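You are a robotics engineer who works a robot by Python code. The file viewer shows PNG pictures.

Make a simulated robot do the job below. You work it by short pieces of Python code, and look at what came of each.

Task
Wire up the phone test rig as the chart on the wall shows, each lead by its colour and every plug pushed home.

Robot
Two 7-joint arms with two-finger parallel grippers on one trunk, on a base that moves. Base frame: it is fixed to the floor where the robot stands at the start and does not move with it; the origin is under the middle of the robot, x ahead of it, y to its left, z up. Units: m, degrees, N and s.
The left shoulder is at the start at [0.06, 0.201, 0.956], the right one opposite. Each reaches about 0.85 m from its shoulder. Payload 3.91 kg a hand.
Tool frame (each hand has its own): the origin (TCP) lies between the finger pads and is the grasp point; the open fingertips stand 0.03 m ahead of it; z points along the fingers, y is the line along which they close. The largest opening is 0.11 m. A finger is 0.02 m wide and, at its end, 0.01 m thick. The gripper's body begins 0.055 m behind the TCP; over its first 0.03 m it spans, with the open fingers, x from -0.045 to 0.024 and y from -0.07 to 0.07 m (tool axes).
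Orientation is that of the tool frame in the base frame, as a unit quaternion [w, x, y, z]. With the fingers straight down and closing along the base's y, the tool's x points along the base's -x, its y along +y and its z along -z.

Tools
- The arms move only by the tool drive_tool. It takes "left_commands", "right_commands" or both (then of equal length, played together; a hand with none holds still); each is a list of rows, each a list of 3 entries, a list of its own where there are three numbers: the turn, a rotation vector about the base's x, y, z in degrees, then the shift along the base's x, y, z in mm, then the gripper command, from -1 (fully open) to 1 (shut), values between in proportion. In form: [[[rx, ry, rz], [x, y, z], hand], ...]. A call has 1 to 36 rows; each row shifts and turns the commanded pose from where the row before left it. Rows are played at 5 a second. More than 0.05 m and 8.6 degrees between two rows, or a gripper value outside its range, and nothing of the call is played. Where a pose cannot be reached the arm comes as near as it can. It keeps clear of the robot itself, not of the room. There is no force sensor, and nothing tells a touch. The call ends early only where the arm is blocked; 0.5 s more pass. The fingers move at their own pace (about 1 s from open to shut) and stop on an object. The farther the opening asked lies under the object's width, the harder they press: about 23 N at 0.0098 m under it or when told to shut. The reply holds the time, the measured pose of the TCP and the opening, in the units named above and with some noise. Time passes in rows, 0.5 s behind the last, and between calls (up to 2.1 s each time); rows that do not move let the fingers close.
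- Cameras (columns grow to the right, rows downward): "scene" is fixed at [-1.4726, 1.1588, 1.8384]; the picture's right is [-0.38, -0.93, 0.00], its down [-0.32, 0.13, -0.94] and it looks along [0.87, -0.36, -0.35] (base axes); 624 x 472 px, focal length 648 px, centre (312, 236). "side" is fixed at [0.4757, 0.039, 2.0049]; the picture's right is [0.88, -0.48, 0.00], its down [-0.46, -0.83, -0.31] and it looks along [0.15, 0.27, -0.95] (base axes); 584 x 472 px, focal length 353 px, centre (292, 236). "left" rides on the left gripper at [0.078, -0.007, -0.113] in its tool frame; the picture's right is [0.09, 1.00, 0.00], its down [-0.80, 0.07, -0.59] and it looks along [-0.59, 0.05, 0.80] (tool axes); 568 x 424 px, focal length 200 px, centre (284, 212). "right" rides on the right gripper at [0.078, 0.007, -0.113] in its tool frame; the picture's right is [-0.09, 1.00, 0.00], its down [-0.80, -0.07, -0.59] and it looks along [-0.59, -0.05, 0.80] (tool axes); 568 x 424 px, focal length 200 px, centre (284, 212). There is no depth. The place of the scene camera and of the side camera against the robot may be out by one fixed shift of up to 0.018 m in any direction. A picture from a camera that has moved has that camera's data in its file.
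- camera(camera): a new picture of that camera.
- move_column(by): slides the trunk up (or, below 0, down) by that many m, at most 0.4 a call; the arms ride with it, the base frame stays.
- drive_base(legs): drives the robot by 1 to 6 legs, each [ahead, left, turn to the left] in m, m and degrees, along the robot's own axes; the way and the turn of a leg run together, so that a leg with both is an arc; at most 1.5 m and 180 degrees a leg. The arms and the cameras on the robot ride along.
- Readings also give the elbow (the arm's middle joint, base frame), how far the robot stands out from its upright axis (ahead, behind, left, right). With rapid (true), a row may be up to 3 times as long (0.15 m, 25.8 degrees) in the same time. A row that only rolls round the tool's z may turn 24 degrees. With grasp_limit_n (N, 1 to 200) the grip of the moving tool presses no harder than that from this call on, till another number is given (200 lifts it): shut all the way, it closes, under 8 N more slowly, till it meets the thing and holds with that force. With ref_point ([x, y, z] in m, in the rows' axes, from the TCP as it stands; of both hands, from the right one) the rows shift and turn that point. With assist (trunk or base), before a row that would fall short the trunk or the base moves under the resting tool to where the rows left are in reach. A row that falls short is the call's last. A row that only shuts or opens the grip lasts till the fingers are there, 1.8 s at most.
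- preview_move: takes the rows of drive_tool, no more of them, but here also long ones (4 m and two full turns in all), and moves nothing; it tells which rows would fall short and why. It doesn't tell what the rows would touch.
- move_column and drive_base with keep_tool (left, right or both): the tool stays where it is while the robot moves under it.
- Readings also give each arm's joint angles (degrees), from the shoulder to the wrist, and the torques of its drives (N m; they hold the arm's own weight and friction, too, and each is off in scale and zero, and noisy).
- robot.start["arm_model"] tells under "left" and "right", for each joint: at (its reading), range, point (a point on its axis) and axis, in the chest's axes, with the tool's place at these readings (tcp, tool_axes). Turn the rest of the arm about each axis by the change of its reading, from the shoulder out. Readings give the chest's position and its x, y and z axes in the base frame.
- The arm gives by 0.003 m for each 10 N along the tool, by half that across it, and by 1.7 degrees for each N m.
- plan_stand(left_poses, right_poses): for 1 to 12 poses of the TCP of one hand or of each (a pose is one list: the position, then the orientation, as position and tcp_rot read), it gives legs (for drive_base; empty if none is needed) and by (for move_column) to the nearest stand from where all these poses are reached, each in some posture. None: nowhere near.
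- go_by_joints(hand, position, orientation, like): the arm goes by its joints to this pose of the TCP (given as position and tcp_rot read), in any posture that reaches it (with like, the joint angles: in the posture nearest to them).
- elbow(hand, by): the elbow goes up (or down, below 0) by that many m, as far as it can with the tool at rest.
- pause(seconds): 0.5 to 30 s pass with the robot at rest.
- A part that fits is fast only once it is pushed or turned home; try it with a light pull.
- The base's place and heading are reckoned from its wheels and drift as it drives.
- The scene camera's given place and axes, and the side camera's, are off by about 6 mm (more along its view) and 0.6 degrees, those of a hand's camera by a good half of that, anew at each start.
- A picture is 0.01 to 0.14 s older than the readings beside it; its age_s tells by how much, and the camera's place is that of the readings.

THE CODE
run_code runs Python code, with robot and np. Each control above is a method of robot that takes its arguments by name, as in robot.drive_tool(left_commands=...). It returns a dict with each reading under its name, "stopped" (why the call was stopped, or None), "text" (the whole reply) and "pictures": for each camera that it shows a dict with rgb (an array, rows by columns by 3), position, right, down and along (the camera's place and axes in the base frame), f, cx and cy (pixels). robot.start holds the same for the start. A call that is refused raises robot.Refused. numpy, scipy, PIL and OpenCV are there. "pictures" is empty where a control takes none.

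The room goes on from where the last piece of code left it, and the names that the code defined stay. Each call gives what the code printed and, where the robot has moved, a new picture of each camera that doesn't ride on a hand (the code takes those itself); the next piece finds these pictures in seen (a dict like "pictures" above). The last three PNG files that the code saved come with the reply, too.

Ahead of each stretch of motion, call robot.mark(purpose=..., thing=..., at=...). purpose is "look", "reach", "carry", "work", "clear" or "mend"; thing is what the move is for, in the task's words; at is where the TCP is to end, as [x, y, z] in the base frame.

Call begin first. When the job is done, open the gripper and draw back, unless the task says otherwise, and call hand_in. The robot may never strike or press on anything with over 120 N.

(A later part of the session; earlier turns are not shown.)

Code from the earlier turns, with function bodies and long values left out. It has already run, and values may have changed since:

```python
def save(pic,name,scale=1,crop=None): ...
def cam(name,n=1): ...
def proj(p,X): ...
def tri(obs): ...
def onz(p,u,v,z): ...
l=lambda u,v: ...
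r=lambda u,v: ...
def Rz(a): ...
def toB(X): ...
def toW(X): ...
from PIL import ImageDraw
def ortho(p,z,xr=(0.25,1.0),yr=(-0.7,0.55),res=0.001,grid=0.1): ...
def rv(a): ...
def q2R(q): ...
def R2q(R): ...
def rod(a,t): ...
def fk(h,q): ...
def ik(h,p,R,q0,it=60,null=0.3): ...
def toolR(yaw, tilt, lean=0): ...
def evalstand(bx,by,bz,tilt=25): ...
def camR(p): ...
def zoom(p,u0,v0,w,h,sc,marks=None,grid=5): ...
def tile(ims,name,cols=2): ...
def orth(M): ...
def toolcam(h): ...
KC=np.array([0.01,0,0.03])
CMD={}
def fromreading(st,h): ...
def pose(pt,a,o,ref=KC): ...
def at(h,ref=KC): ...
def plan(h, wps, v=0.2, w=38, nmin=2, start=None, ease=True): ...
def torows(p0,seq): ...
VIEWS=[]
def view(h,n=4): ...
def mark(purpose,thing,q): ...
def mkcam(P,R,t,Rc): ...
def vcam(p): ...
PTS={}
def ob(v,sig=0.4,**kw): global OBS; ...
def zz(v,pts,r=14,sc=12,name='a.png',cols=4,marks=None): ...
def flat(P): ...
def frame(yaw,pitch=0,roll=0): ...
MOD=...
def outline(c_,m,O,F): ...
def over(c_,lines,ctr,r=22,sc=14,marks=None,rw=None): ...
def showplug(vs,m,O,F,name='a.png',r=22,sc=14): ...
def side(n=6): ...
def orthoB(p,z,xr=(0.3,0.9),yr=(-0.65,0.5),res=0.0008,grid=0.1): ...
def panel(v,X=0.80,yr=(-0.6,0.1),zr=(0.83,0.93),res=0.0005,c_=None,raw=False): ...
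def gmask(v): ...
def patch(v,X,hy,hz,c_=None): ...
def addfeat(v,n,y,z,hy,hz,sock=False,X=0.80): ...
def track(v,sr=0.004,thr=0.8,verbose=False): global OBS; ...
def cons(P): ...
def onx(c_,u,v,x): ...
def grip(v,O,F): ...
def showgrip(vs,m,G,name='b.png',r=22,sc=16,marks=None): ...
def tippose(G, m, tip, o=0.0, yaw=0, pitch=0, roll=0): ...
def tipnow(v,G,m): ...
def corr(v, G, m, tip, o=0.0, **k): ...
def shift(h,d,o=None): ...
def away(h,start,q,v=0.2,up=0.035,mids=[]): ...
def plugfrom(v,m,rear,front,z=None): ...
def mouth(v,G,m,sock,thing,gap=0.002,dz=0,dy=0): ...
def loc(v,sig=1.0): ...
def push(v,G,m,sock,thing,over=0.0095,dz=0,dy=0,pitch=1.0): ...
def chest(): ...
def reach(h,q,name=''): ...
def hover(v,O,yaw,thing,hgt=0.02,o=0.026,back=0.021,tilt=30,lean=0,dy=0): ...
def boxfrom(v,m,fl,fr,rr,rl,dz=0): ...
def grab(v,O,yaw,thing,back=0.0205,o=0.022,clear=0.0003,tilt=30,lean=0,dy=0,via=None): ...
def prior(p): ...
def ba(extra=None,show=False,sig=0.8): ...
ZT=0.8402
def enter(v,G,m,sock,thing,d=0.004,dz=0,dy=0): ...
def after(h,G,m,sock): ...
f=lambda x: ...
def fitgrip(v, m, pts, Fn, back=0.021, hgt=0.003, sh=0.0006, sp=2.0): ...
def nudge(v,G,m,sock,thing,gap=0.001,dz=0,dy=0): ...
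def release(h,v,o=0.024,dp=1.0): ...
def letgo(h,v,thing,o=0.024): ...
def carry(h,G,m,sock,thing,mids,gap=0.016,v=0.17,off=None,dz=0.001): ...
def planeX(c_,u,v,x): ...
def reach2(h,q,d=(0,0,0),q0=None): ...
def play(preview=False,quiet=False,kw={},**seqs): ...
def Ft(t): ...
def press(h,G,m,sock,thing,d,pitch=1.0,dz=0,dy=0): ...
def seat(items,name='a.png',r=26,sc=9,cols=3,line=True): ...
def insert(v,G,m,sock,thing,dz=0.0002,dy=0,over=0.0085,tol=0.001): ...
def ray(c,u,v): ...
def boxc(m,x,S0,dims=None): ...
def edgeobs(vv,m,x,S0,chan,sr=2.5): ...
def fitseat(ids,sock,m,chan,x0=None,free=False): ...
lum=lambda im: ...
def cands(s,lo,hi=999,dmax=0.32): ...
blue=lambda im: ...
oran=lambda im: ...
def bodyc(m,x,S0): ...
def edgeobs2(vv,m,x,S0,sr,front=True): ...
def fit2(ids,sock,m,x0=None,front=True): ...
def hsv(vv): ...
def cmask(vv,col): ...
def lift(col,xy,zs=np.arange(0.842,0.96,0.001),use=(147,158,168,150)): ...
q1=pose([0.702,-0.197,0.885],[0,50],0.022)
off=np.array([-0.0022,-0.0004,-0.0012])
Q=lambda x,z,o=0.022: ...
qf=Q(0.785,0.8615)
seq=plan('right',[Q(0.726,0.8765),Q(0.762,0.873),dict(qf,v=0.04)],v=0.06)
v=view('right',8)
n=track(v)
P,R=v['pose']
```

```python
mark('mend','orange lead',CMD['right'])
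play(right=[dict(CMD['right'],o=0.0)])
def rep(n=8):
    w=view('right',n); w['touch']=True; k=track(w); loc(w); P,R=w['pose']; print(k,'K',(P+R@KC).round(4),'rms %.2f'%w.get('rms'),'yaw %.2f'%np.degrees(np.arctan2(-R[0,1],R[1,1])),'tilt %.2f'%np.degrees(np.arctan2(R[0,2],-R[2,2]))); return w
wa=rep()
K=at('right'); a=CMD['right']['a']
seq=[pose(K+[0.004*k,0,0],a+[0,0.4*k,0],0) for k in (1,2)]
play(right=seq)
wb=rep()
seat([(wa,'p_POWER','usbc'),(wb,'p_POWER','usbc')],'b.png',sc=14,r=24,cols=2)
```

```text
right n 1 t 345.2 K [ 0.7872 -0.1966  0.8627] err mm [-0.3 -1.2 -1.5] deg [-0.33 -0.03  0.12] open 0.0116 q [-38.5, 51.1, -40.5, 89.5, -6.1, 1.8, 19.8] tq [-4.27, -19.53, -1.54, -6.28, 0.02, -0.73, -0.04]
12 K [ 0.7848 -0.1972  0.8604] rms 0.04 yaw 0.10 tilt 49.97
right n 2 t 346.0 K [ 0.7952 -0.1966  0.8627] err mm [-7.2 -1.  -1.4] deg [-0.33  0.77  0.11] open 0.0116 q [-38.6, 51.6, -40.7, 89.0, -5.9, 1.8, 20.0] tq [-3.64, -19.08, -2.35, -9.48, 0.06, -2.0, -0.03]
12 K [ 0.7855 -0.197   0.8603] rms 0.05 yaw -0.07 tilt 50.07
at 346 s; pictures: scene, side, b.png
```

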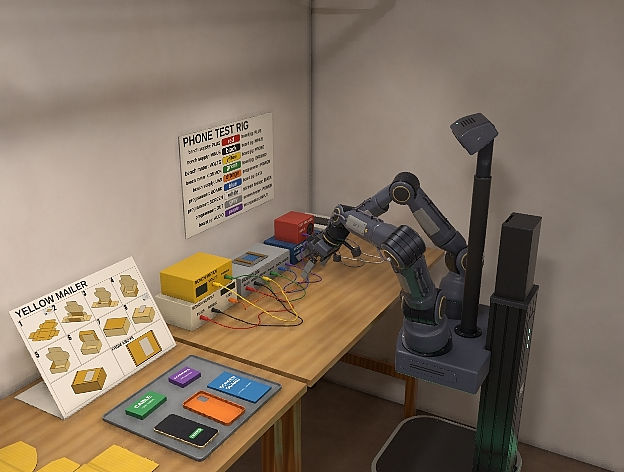

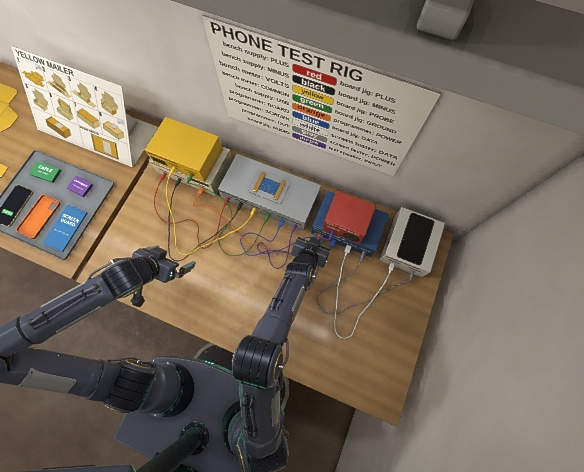

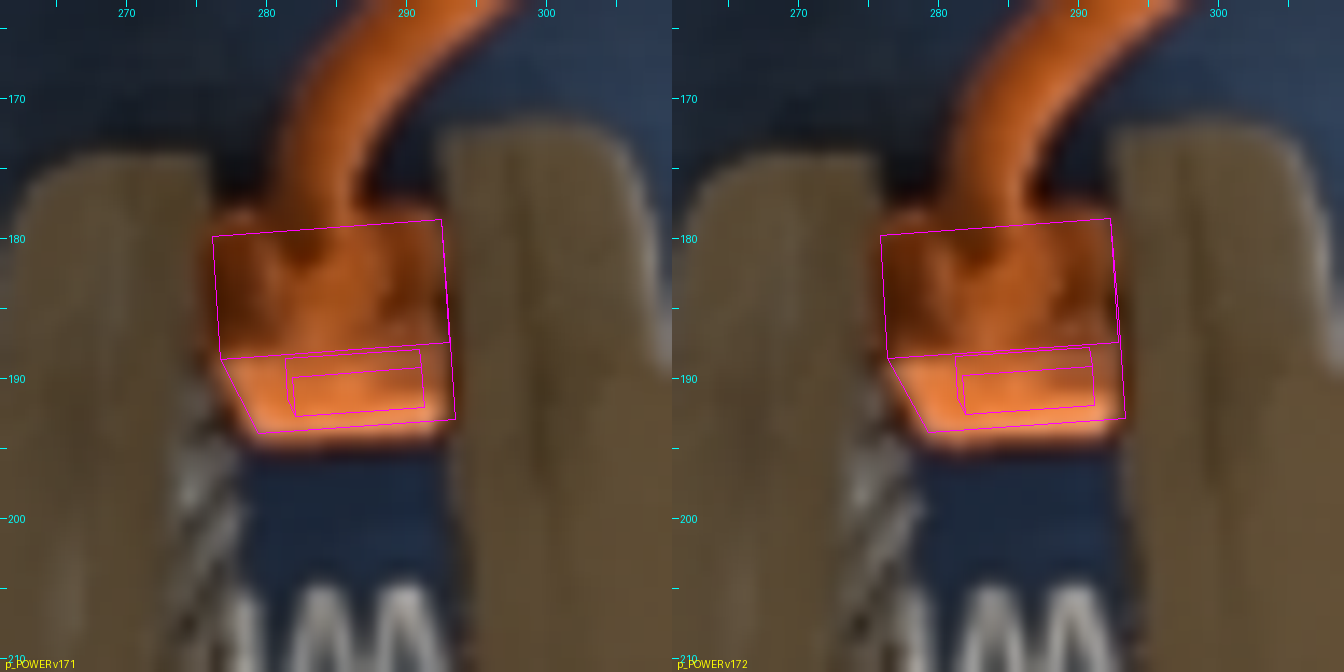

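```python
K=at('right'); a=CMD['right']['a']
seq=[pose(K+[0.003*k,0,0],a+[0,0.3*k,0],0) for k in (1,2)]
mark('mend','orange lead',seq[-1])
play(right=seq)
wc=rep()
seat([(wb,'p_POWER','usbc'),(wc,'p_POWER','usbc')],'b.png',sc=14,r=24,cols=2)
```

```text
right n 2 t 346.8 K [ 0.8012 -0.1966  0.8627] err mm [-12.6  -0.4  -1.2] deg [-0.22  1.38 -0.12] open 0.0122 q [-38.2, 51.8, -40.4, 88.5, -5.9, 2.1, 20.0] tq [-3.88, -20.71, -3.17, -12.7, 0.05, -3.07, 0.06]
12 K [ 0.787  -0.1968  0.8599] rms 0.05 yaw -0.15 tilt 49.98
at 347 s; pictures: scene, side, b.png
```

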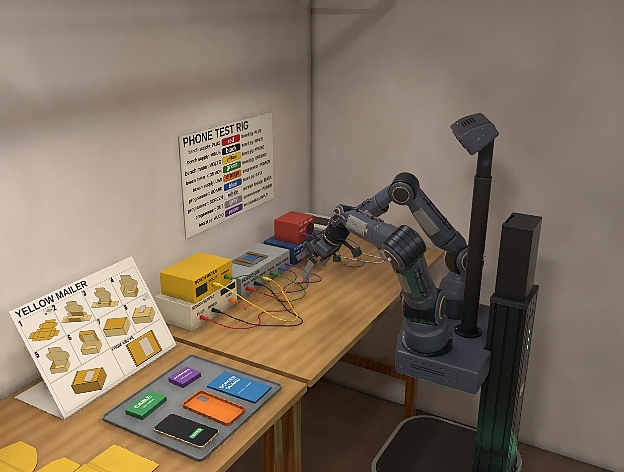

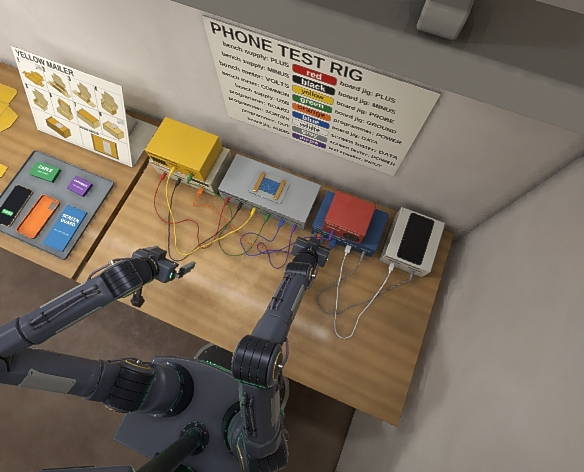

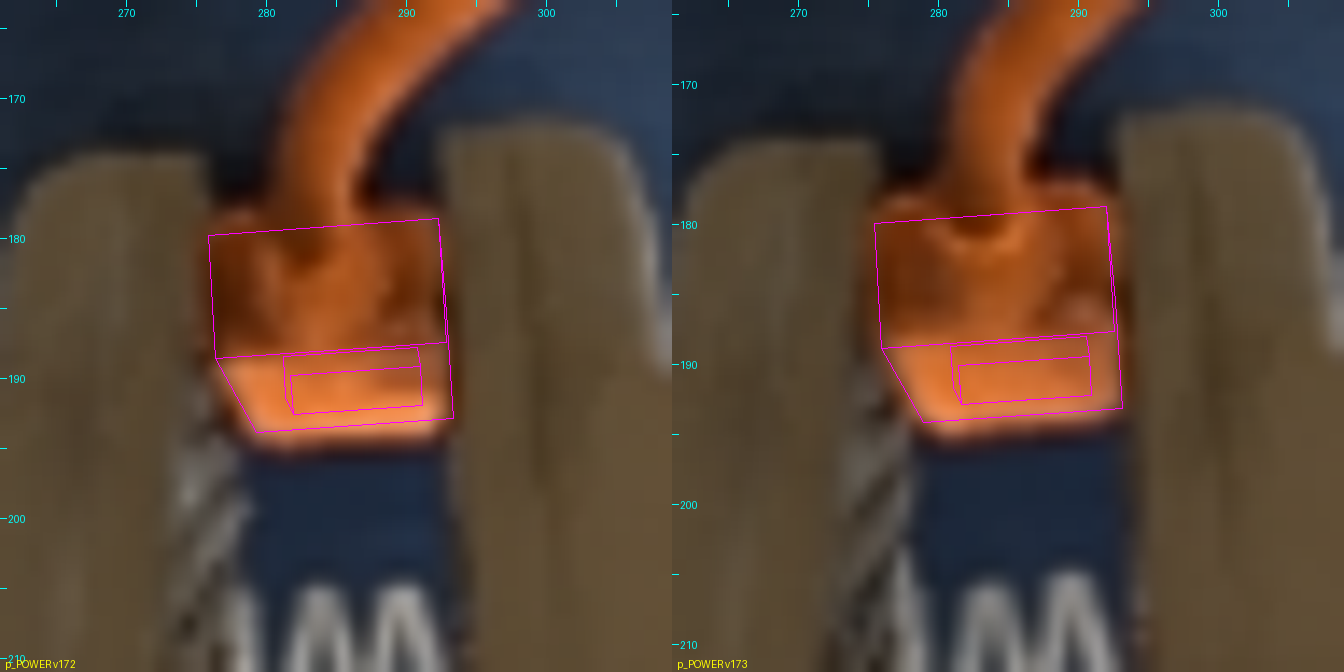

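```python
q=pose([0.7902,-0.1964,0.8625],[0,50.1],0.0)
mark('clear','orange lead',q)
play(right=[q,dict(q,o=0.022)])
wd=rep(12)
seat([(v,'p_POWER','usbc'),(wd,'p_POWER','usbc')],'b.png',sc=14,r=24,cols=2); save(wd,'a.png',2.5)
```

```text
right n 2 t 347.7 K [ 0.7902 -0.1964  0.8625] err mm [-0.7  0.3 -1.1] deg [-0.2   0.46 -0.15] open 0.0217 q [-38.4, 51.4, -40.5, 88.7, -5.9, 2.5, 19.9] tq [-5.11, -18.5, -0.91, -7.31, 0.06, -1.18, 0.02]
11 K [ 0.7868 -0.1974  0.8607] rms 0.04 yaw -0.23 tilt 49.60
at 348 s; pictures: scene, side, b.png, a.png
```

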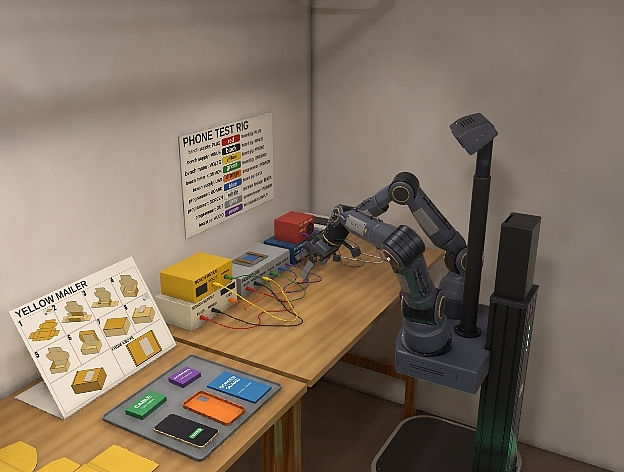

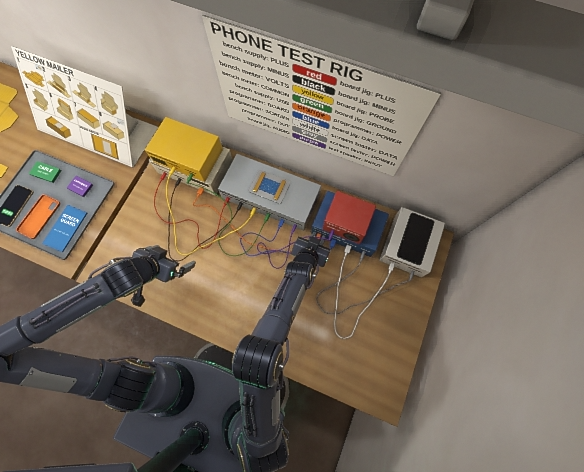

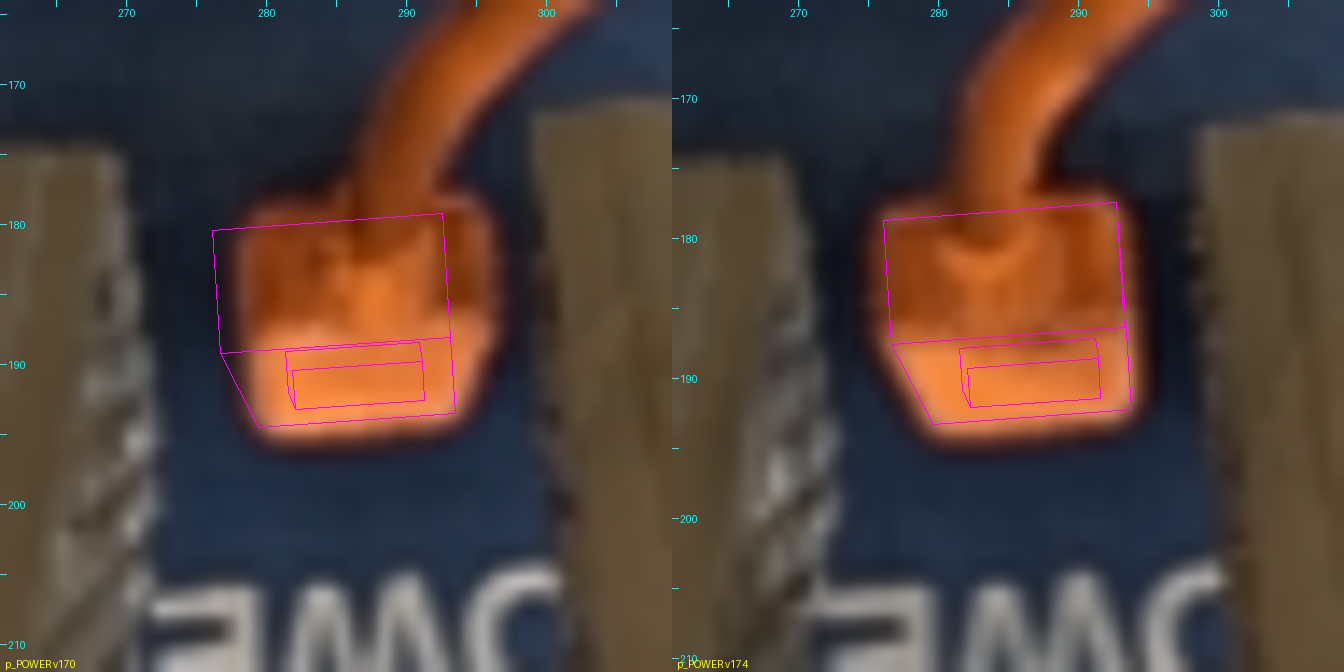

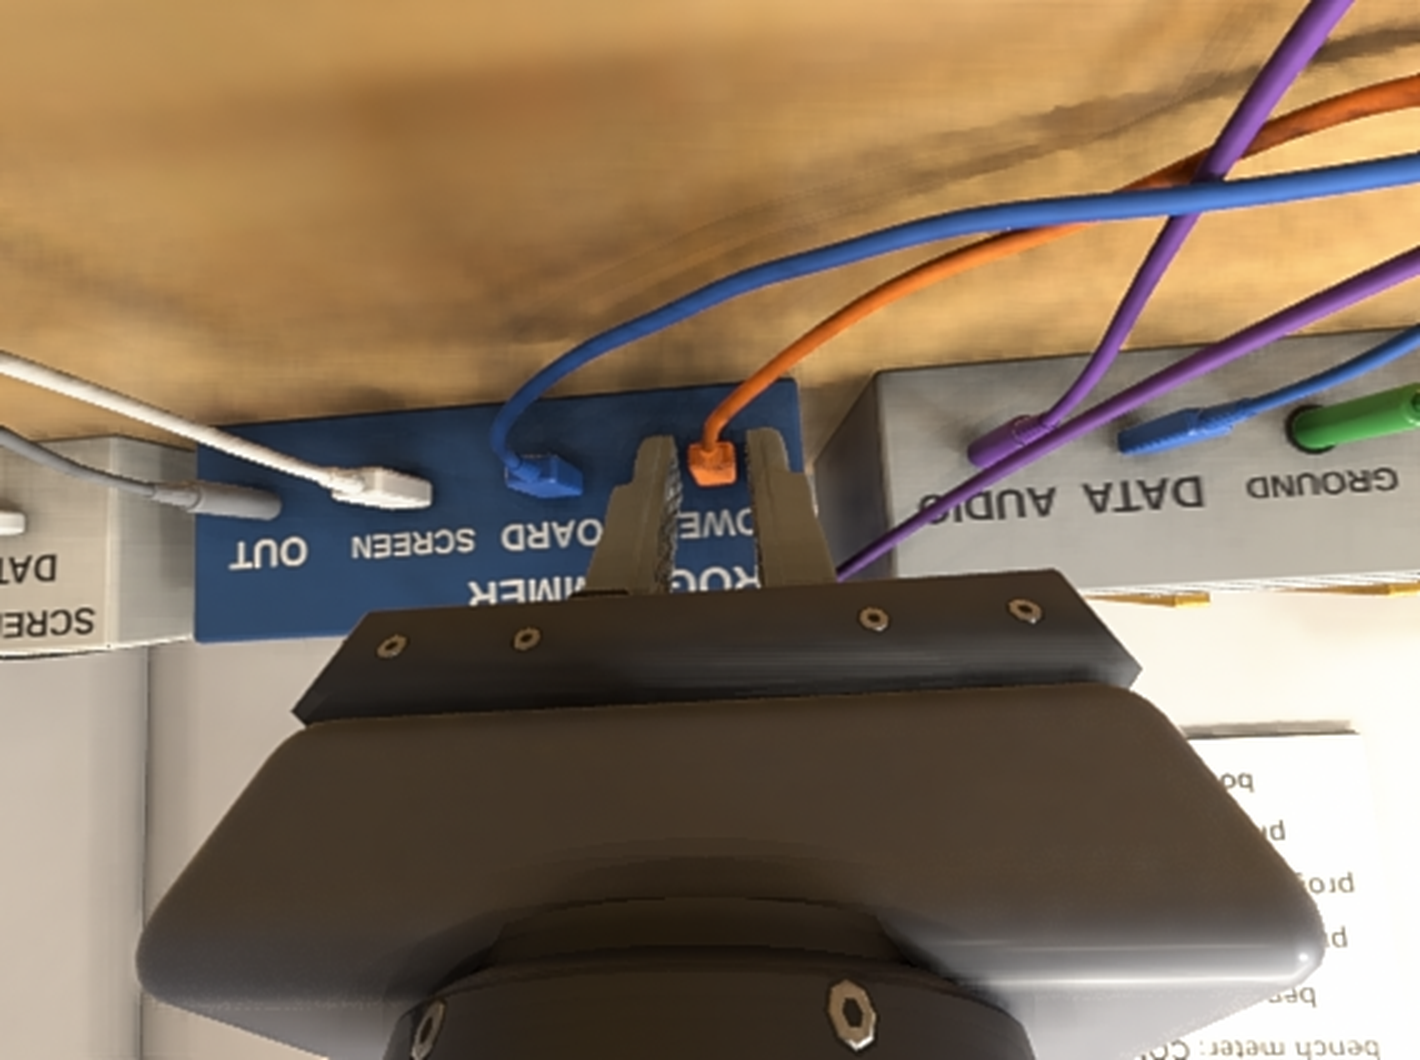

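```python
socks=[k for k in PTS if k.split('_')[1].isupper()]
for vv in VIEWS:
    if 'pose' not in vv or vv['cmd']['o']>0.001: continue
    P,R=vv['pose']; K=P+R@KC
    if K[0]<0.772: continue
    Kc=vv['cmd']['p']+toolR(*vv['cmd']['a'])@KC; Fc=P+R@np.array([-0.01,0,0.03]); s=min(socks,key=lambda k:np.linalg.norm(PTS[k]-Fc)); h=vv['h']
    tq=vv['st'][h+'_joint torques']
    print(vv['id'],h,'%9s'%s,'K.x %.4f'%K[0],'gap corner-panel %.1f mm'%((PTS[s][0]-Fc[0])*1000),'tilt %.1f'%np.degrees(np.arctan2(R[0,2],-R[2,2])),'give %.1f'%((Kc[0]-K[0])*1000),'elbow %.1f wrist %.2f'%(tq[3],tq[5]))
seat([(wd,'p_OUT','barrel'),(wd,'p_SCREEN','usba'),(wd,'p_BOARD','usba'),(wd,'j_AUDIO','audio'),(wd,'j_DATA','usbc'),(VIEWS[169],'t_DATA','usbc'),(VIEWS[169],'t_POWER','barrel'),(VIEWS[169],'j_GROUND','banana'),(VIEWS[169],'j_PROBE','banana')],'a.png',sc=8,r=32,cols=3)
```

```text
Traceback (most recent call last):
  File "code190", line 2, in <module>
    socks=[k for k in PTS if k.split('_')[1].isupper()]
                             ~~~~~~~~~~~~^^^
IndexError: list index out of range
at 348 s; pictures: none, as the robot has not moved
```

```python
socks=['s_PLUS','s_MINUS','s_USB','m_VOLTS','m_COMMON','j_PLUS','j_MINUS','j_PROBE','j_GROUND','j_DATA','j_AUDIO','p_POWER','p_BOARD','p_SCREEN','p_OUT','t_DATA','t_POWER','k_INPUT']
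for vv in VIEWS:
    if 'pose' not in vv or vv['cmd']['o']>0.001: continue
    P,R=vv['pose']; K=P+R@KC
    if K[0]<0.772: continue
    Kc=vv['cmd']['p']+toolR(*vv['cmd']['a'])@KC; Fc=P+R@np.array([-0.01,0,0.03]); s=min(socks,key=lambda k:np.linalg.norm(PTS[k]-Fc)); h=vv['h']
    tq=vv['st'][h+'_joint torques']
    print(vv['id'],h,'%9s'%s,'K.x %.4f'%K[0],'gap %.1f mm'%((PTS[s][0]-Fc[0])*1000),'tilt %.1f'%np.degrees(np.arctan2(R[0,2],-R[2,2])),'give %.1f'%((Kc[0]-K[0])*1000),'elbow %.1f wrist %.2f'%(tq[3],tq[5]))
seat([(wd,'p_OUT','barrel'),(wd,'p_SCREEN','usba'),(wd,'p_BOARD','usba'),(wd,'j_AUDIO','audio'),(wd,'j_DATA','usbc'),(VIEWS[169],'t_DATA','usbc'),(VIEWS[169],'t_POWER','barrel'),(VIEWS[169],'j_GROUND','banana'),(VIEWS[169],'j_PROBE','banana')],'a.png',sc=8,r=32,cols=3)
```

```text
9 right     p_OUT K.x 0.7734 gap 11.9 mm tilt 29.8 give 1.1 elbow -6.3 wrist -0.56
10 right     p_OUT K.x 0.7783 gap 7.0 mm tilt 29.3 give 5.8 elbow -7.8 wrist -1.58
11 right     p_OUT K.x 0.7826 gap 2.7 mm tilt 29.2 give 7.5 elbow -8.5 wrist -2.13
12 right     p_OUT K.x 0.7829 gap 2.2 mm tilt 28.4 give 12.1 elbow -11.0 wrist -3.53
18 right   t_POWER K.x 0.7724 gap 12.9 mm tilt 29.8 give 2.0 elbow -7.2 wrist -0.94
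19 right   t_POWER K.x 0.7824 gap 2.8 mm tilt 29.3 give 10.5 elbow -10.1 wrist -3.52
27 left   p_POWER K.x 0.7762 gap 9.0 mm tilt 29.9 give 2.4 elbow -6.8 wrist -0.48
28 left   p_POWER K.x 0.7788 gap 6.3 mm tilt 29.4 give 5.5 elbow -8.9 wrist -1.60
29 left   p_POWER K.x 0.7831 gap 2.2 mm tilt 30.1 give 5.3 elbow -8.0 wrist -1.78
30 left   p_POWER K.x 0.7833 gap 1.9 mm tilt 29.6 give 11.5 elbow -11.4 wrist -4.43
43 left     s_USB K.x 0.7738 gap 9.3 mm tilt 22.2 give 13.7 elbow -13.3 wrist -5.77
50 left    j_DATA K.x 0.7798 gap 4.8 mm tilt 29.5 give 10.8 elbow -12.7 wrist -4.10
61 right   j_AUDIO K.x 0.7829 gap 1.9 mm tilt 29.5 give 9.7 elbow -10.3 wrist -2.79
68 left   p_BOARD K.x 0.7802 gap 6.4 mm tilt 37.6 give 11.3 elbow -11.2 wrist -3.68
69 left   p_BOARD K.x 0.7807 gap 5.8 mm tilt 37.3 give 13.8 elbow -12.0 wrist -5.21
76 right   k_INPUT K.x 0.7798 gap 5.2 mm tilt 29.6 give 10.5 elbow -10.7 wrist -3.19
94 right    t_DATA K.x 0.7803 gap 4.8 mm tilt 29.0 give 11.7 elbow -11.4 wrist -3.79
100 right  p_SCREEN K.x 0.7785 gap 8.1 mm tilt 37.4 give 12.7 elbow -12.3 wrist -3.26
107 left   s_MINUS K.x 0.7802 gap 3.9 mm tilt 29.2 give 11.4 elbow -12.3 wrist -4.23
114 left   j_MINUS K.x 0.7791 gap 5.6 mm tilt 29.4 give 11.8 elbow -13.5 wrist -4.91
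120 left  m_COMMON K.x 0.7795 gap 4.6 mm tilt 29.3 give 10.2 elbow -13.0 wrist -4.96
126 left  j_GROUND K.x 0.7794 gap 5.4 mm tilt 29.3 give 10.0 elbow -12.2 wrist -4.16
136 left    s_PLUS K.x 0.7799 gap 4.3 mm tilt 29.5 give 8.6 elbow -11.5 wrist -3.44
142 left    j_PLUS K.x 0.7799 gap 4.7 mm tilt 29.7 give 9.0 elbow -12.2 wrist -3.67
156 left   m_VOLTS K.x 0.7791 gap 5.1 mm tilt 29.2 give 9.9 elbow -12.3 wrist -4.18
163 left   j_PROBE K.x 0.7810 gap 3.6 mm tilt 29.3 give 10.2 elbow -12.3 wrist -4.27
171 right   p_POWER K.x 0.7848 gap 4.9 mm tilt 50.0 give 2.4 elbow -6.3 wrist -0.73
172 right   p_POWER K.x 0.7855 gap 4.2 mm tilt 50.1 give 9.7 elbow -9.5 wrist -2.00
173 right   p_POWER K.x 0.7870 gap 2.7 mm tilt 50.0 give 14.2 elbow -12.7 wrist -3.07
at 348 s; pictures: a.png
```

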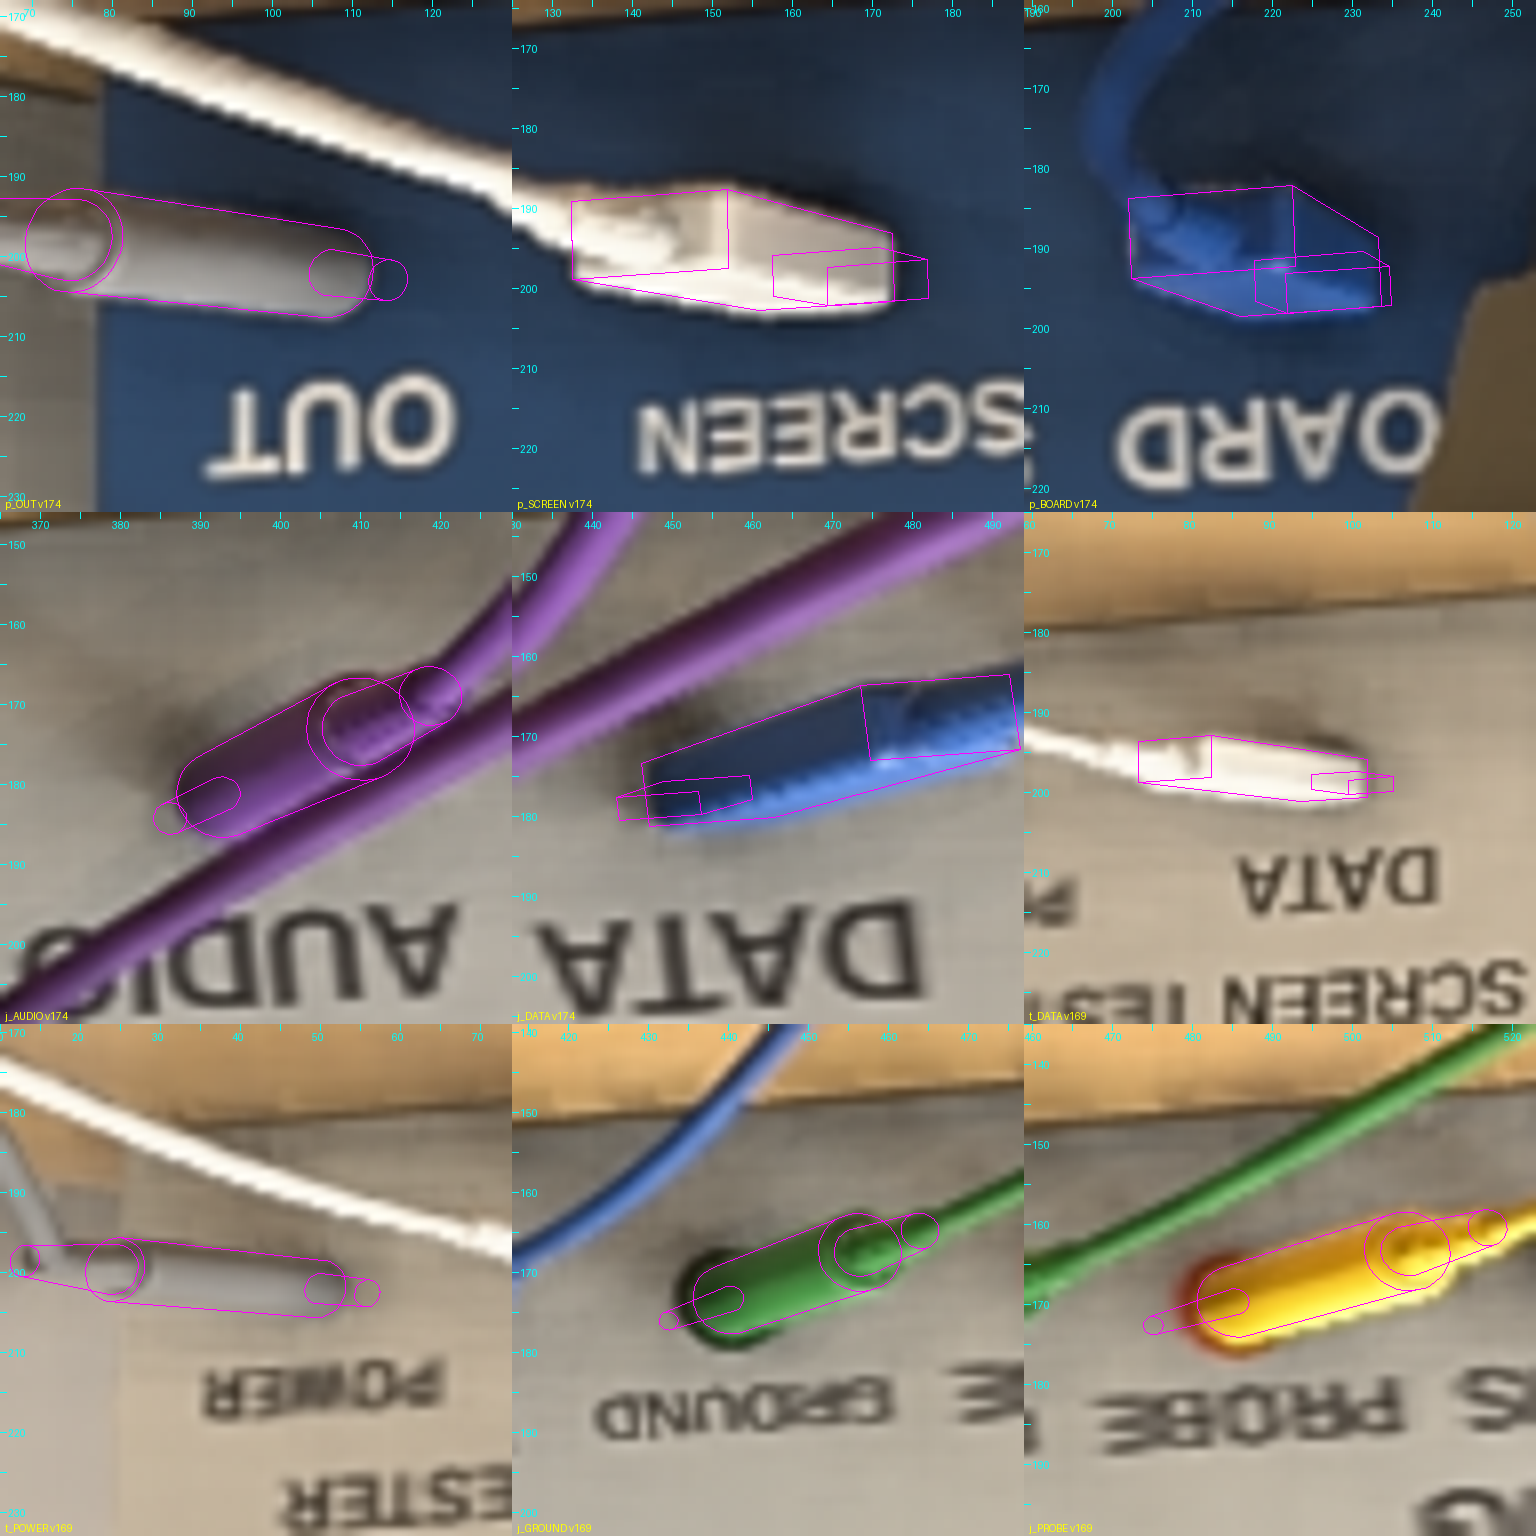

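```python
fit2([92,93,94,95,98,99,100,101,158,166,169],'t_POWER','barrel')
fit2([17,18,19,59,74,77,92,95,98,101,169,170,174],'p_OUT','barrel')
fit2([169,170,174],'p_OUT','barrel')
fit2([98,99,100,101,167,169],'t_DATA','usbc')
fit2([132,144,158,166,169,170,174],'p_SCREEN','usba')
fit2([74,76,77,92,98,100,101,147,170,174],'p_BOARD','usba')
fit2([98,100,124,127,159,161,162,165,174],'j_AUDIO','audio')
fit2([66,77,126,127,159,161,162,165,170,174],'j_DATA','usbc')
fit2([77,147],'k_INPUT','audio')
seat([(VIEWS[i],'t_POWER','barrel') for i in (19,92,95,98,169)]+[(VIEWS[20],'t_POWER','barrel')],'a.png',sc=10,r=25,cols=3,line=False)
```

```text
t_POWER [92, 93, 94, 95, 98, 99, 100, 101, 158, 166, 169] d [0.69 0.04 0.09] ypr [-3.8 -0.4 -0.1] bl -0.18 n 265 med 0.21
    p_OUT [17, 18, 19, 59, 74, 77, 92, 95, 98, 101, 169, 170, 174] d [-0.29 -0.07  0.21] ypr [-0.4 -0.5 -8.9] bl 0.14 n 442 med 0.15
    p_OUT [169, 170, 174] d [ 0.08 -0.04  0.13] ypr [ 4.2 -1.3 -0.2] bl 0.12 n 103 med 0.16
   t_DATA [98, 99, 100, 101, 167, 169] d [-0.89  0.01  0.39] ypr [ 0.6 -0.2  0.4] bl 0.19 n 171 med 0.11
 p_SCREEN [132, 144, 158, 166, 169, 170, 174] d [-0.9   0.15  0.49] ypr [-0.  -1.4 -0.6] bl 0.24 n 176 med 0.16
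  p_BOARD [74, 76, 77, 92, 98, 100, 101, 147, 170, 174] d [-1.04 -0.24  0.51] ypr [-0.5 -1.5 -0.1] bl 0.12 n 284 med 0.18
  j_AUDIO [98, 100, 124, 127, 159, 161, 162, 165, 174] d [0.08 0.01 0.06] ypr [ 1.1 -0.6 -0.3] bl 0.37 n 289 med 0.14
   j_DATA [66, 77, 126, 127, 159, 161, 162, 165, 170, 174] d [-0.51  0.01  0.39] ypr [ 0.6 -0.2  2.2] bl -0.01 n 313 med 0.18
  k_INPUT [77, 147] d [ 0.19  0.09 -0.03] ypr [-0.2  0.3 -0.1] bl 0.60 n 45 med 0.11
at 348 s; pictures: a.png
```

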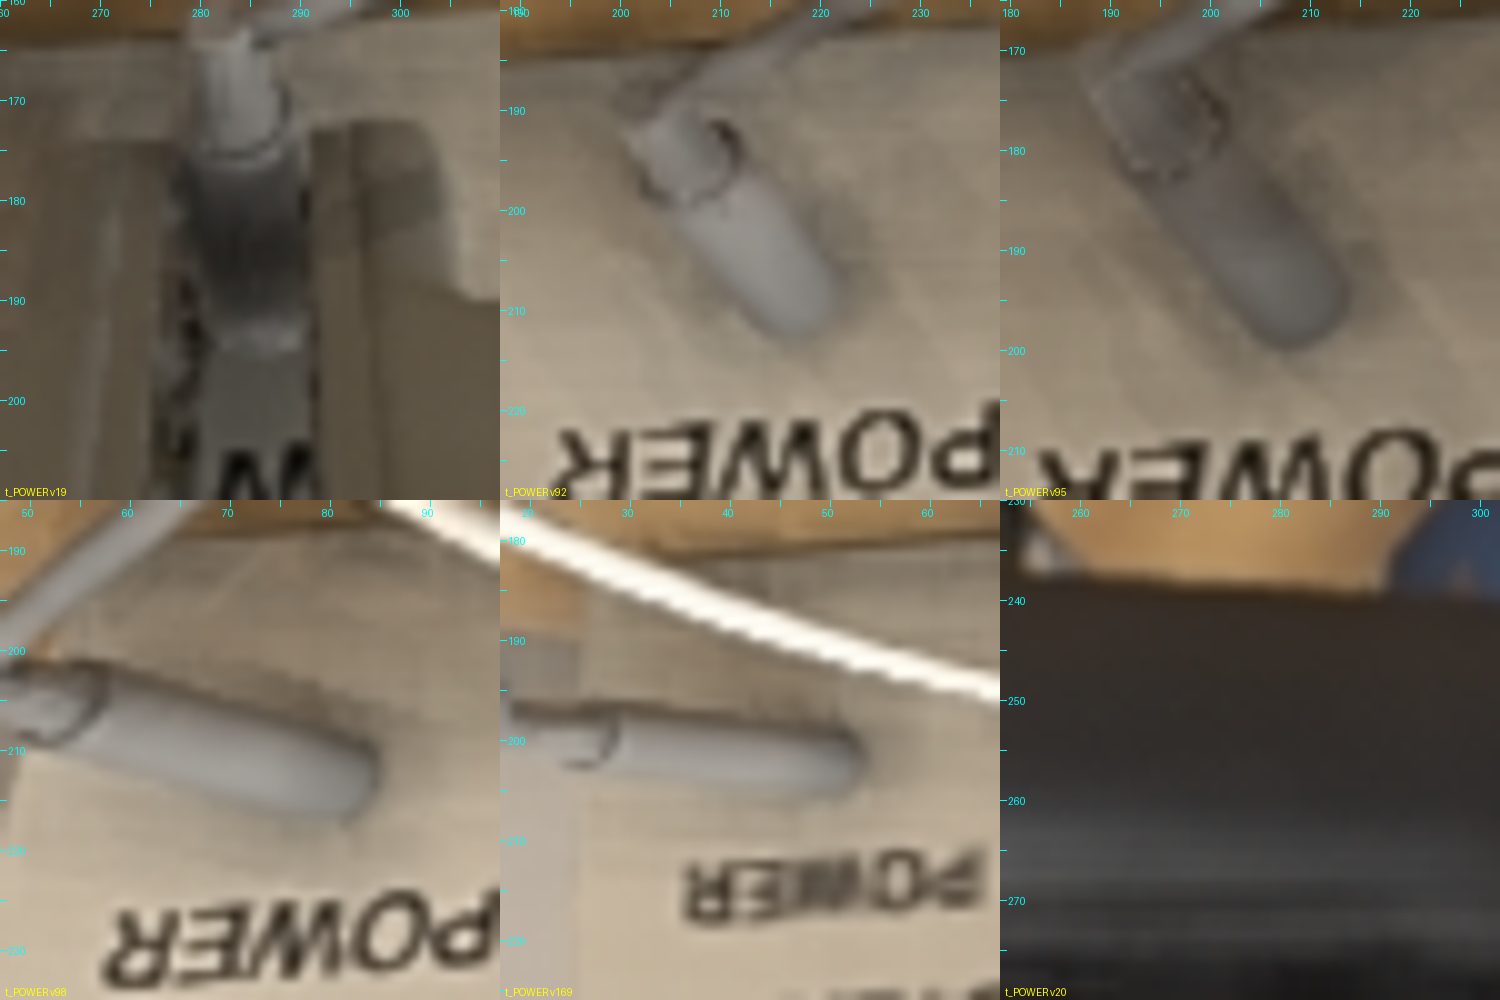

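```python
def enh(vv,u,r):
    c=dict(vcam(vv)); im=vv['rgb'].astype(float); sub=im[max(0,int(u[1])-r):int(u[1])+r,max(0,int(u[0])-r):int(u[0])+r]; lo,hi=np.percentile(sub,[0.5,97]); c['rgb']=np.clip((im-lo)/(hi-lo)*255,0,255); return c
ims=[]
for s,ids,hyps in [('t_POWER',(92,95,98,169),[(0,0),(-0.5,-4)]),('p_OUT',(92,95,98,174),[(0,0)])]:
    for dx,yw in hyps:
        for i in ids:
            u=proj(vcam(VIEWS[i]),PTS[s]-[0.016,0,0]); c=enh(VIEWS[i],u,22)
            im=over(c,outline(c,'barrel',PTS[s]+[dx/1000,0,0],frame(yw)),u,24,8); ImageDraw.Draw(im).text((5,im.size[1]-14),'%s v%d %s'%(s,i,(dx,yw)),fill=(255,255,0)); ims.append(im)
tile(ims,'a.png',4)
```

```text
at 348 s; pictures: a.png
```

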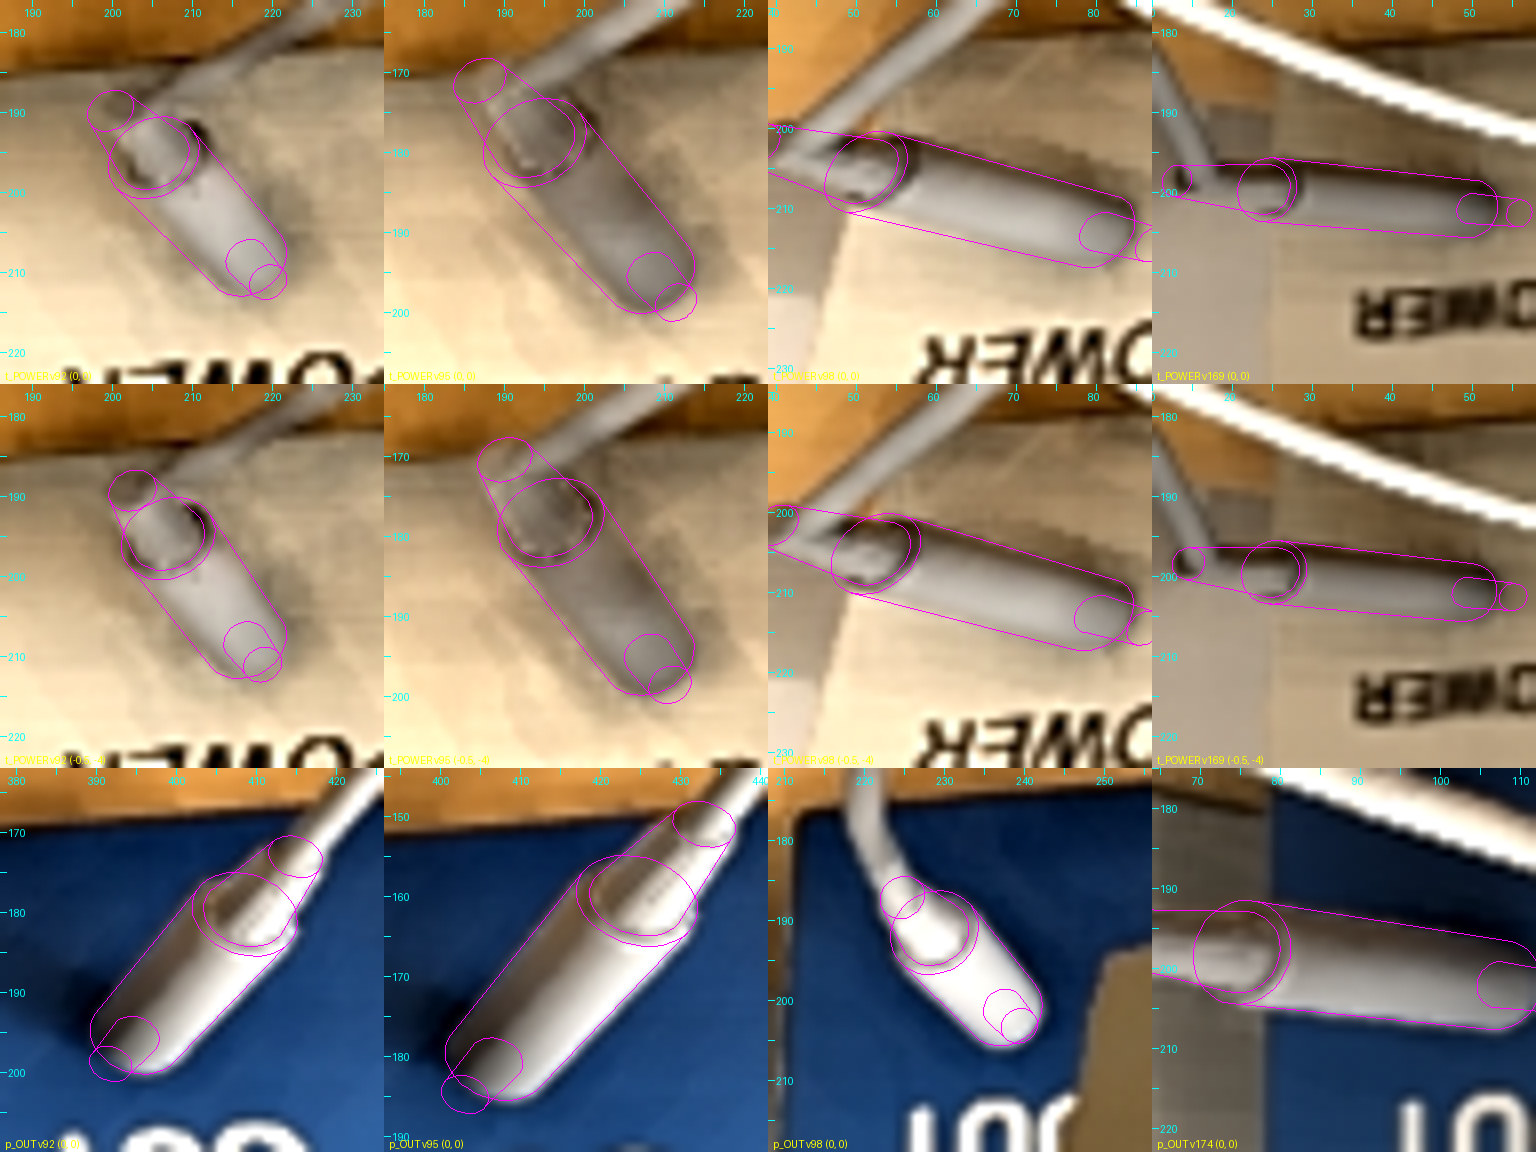

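```python
T=PTS['t_POWER']; print(T)
qh=pose([0.762,T[1],0.898],[0,30],0.024); reach('right',qh)
seq=plan('right',[dict(Q(0.762,0.874),v=0.06),dict(Q(0.726,0.878),v=0.07),dict(Q(0.690,0.895),v=0.1),pose([0.675,-0.28,0.925],[0,42],0.024),pose([0.715,-0.48,0.925],[0,32],0.024),dict(qh,v=0.1)],v=0.2)
play(right=seq,preview=True)
mark('mend','grey lead',qh)
play(right=seq)
v=view('right',8); n=track(v); loc(v); P,R=v['pose']; print(n,'K',P+R@KC,'rms',v.get('rms'),'yaw',np.degrees(np.arctan2(-R[0,1],R[1,1])))
save(v,'a.png',2.5); seat([(v,'t_POWER','barrel'),(v,'t_DATA','usbc')],'b.png',sc=14,r=26,cols=2)
S=side(8); orthoB(S,ZT+0.006,(0.55,0.9),(-0.62,0.1),0.0005,0.1).save('c.png')
```

```text
[ 0.8027 -0.5273  0.8701]
         right err 0.000 margin 56 [ 18.  39.  -3.  58.  -5.  48. -23.] elbow [ 0.36 -0.43  1.18]
19 every row is in reach
right n 19 t 352.0 K [ 0.762  -0.5273  0.898 ] err mm [-1.8 -0.5 -1.5] deg [0.1  0.01 0.07] open 0.0239 q [10.9, 39.8, -19.0, 58.7, 9.5, 47.7, -31.3] tq [-3.89, -22.57, 1.14, -6.98, 0.21, -0.52, -0.12]
6 K [ 0.7611 -0.5274  0.8964] rms 0.07374331834916996 yaw 0.07474007640426195
at 352 s; pictures: scene, side, a.png, b.png, c.png
```

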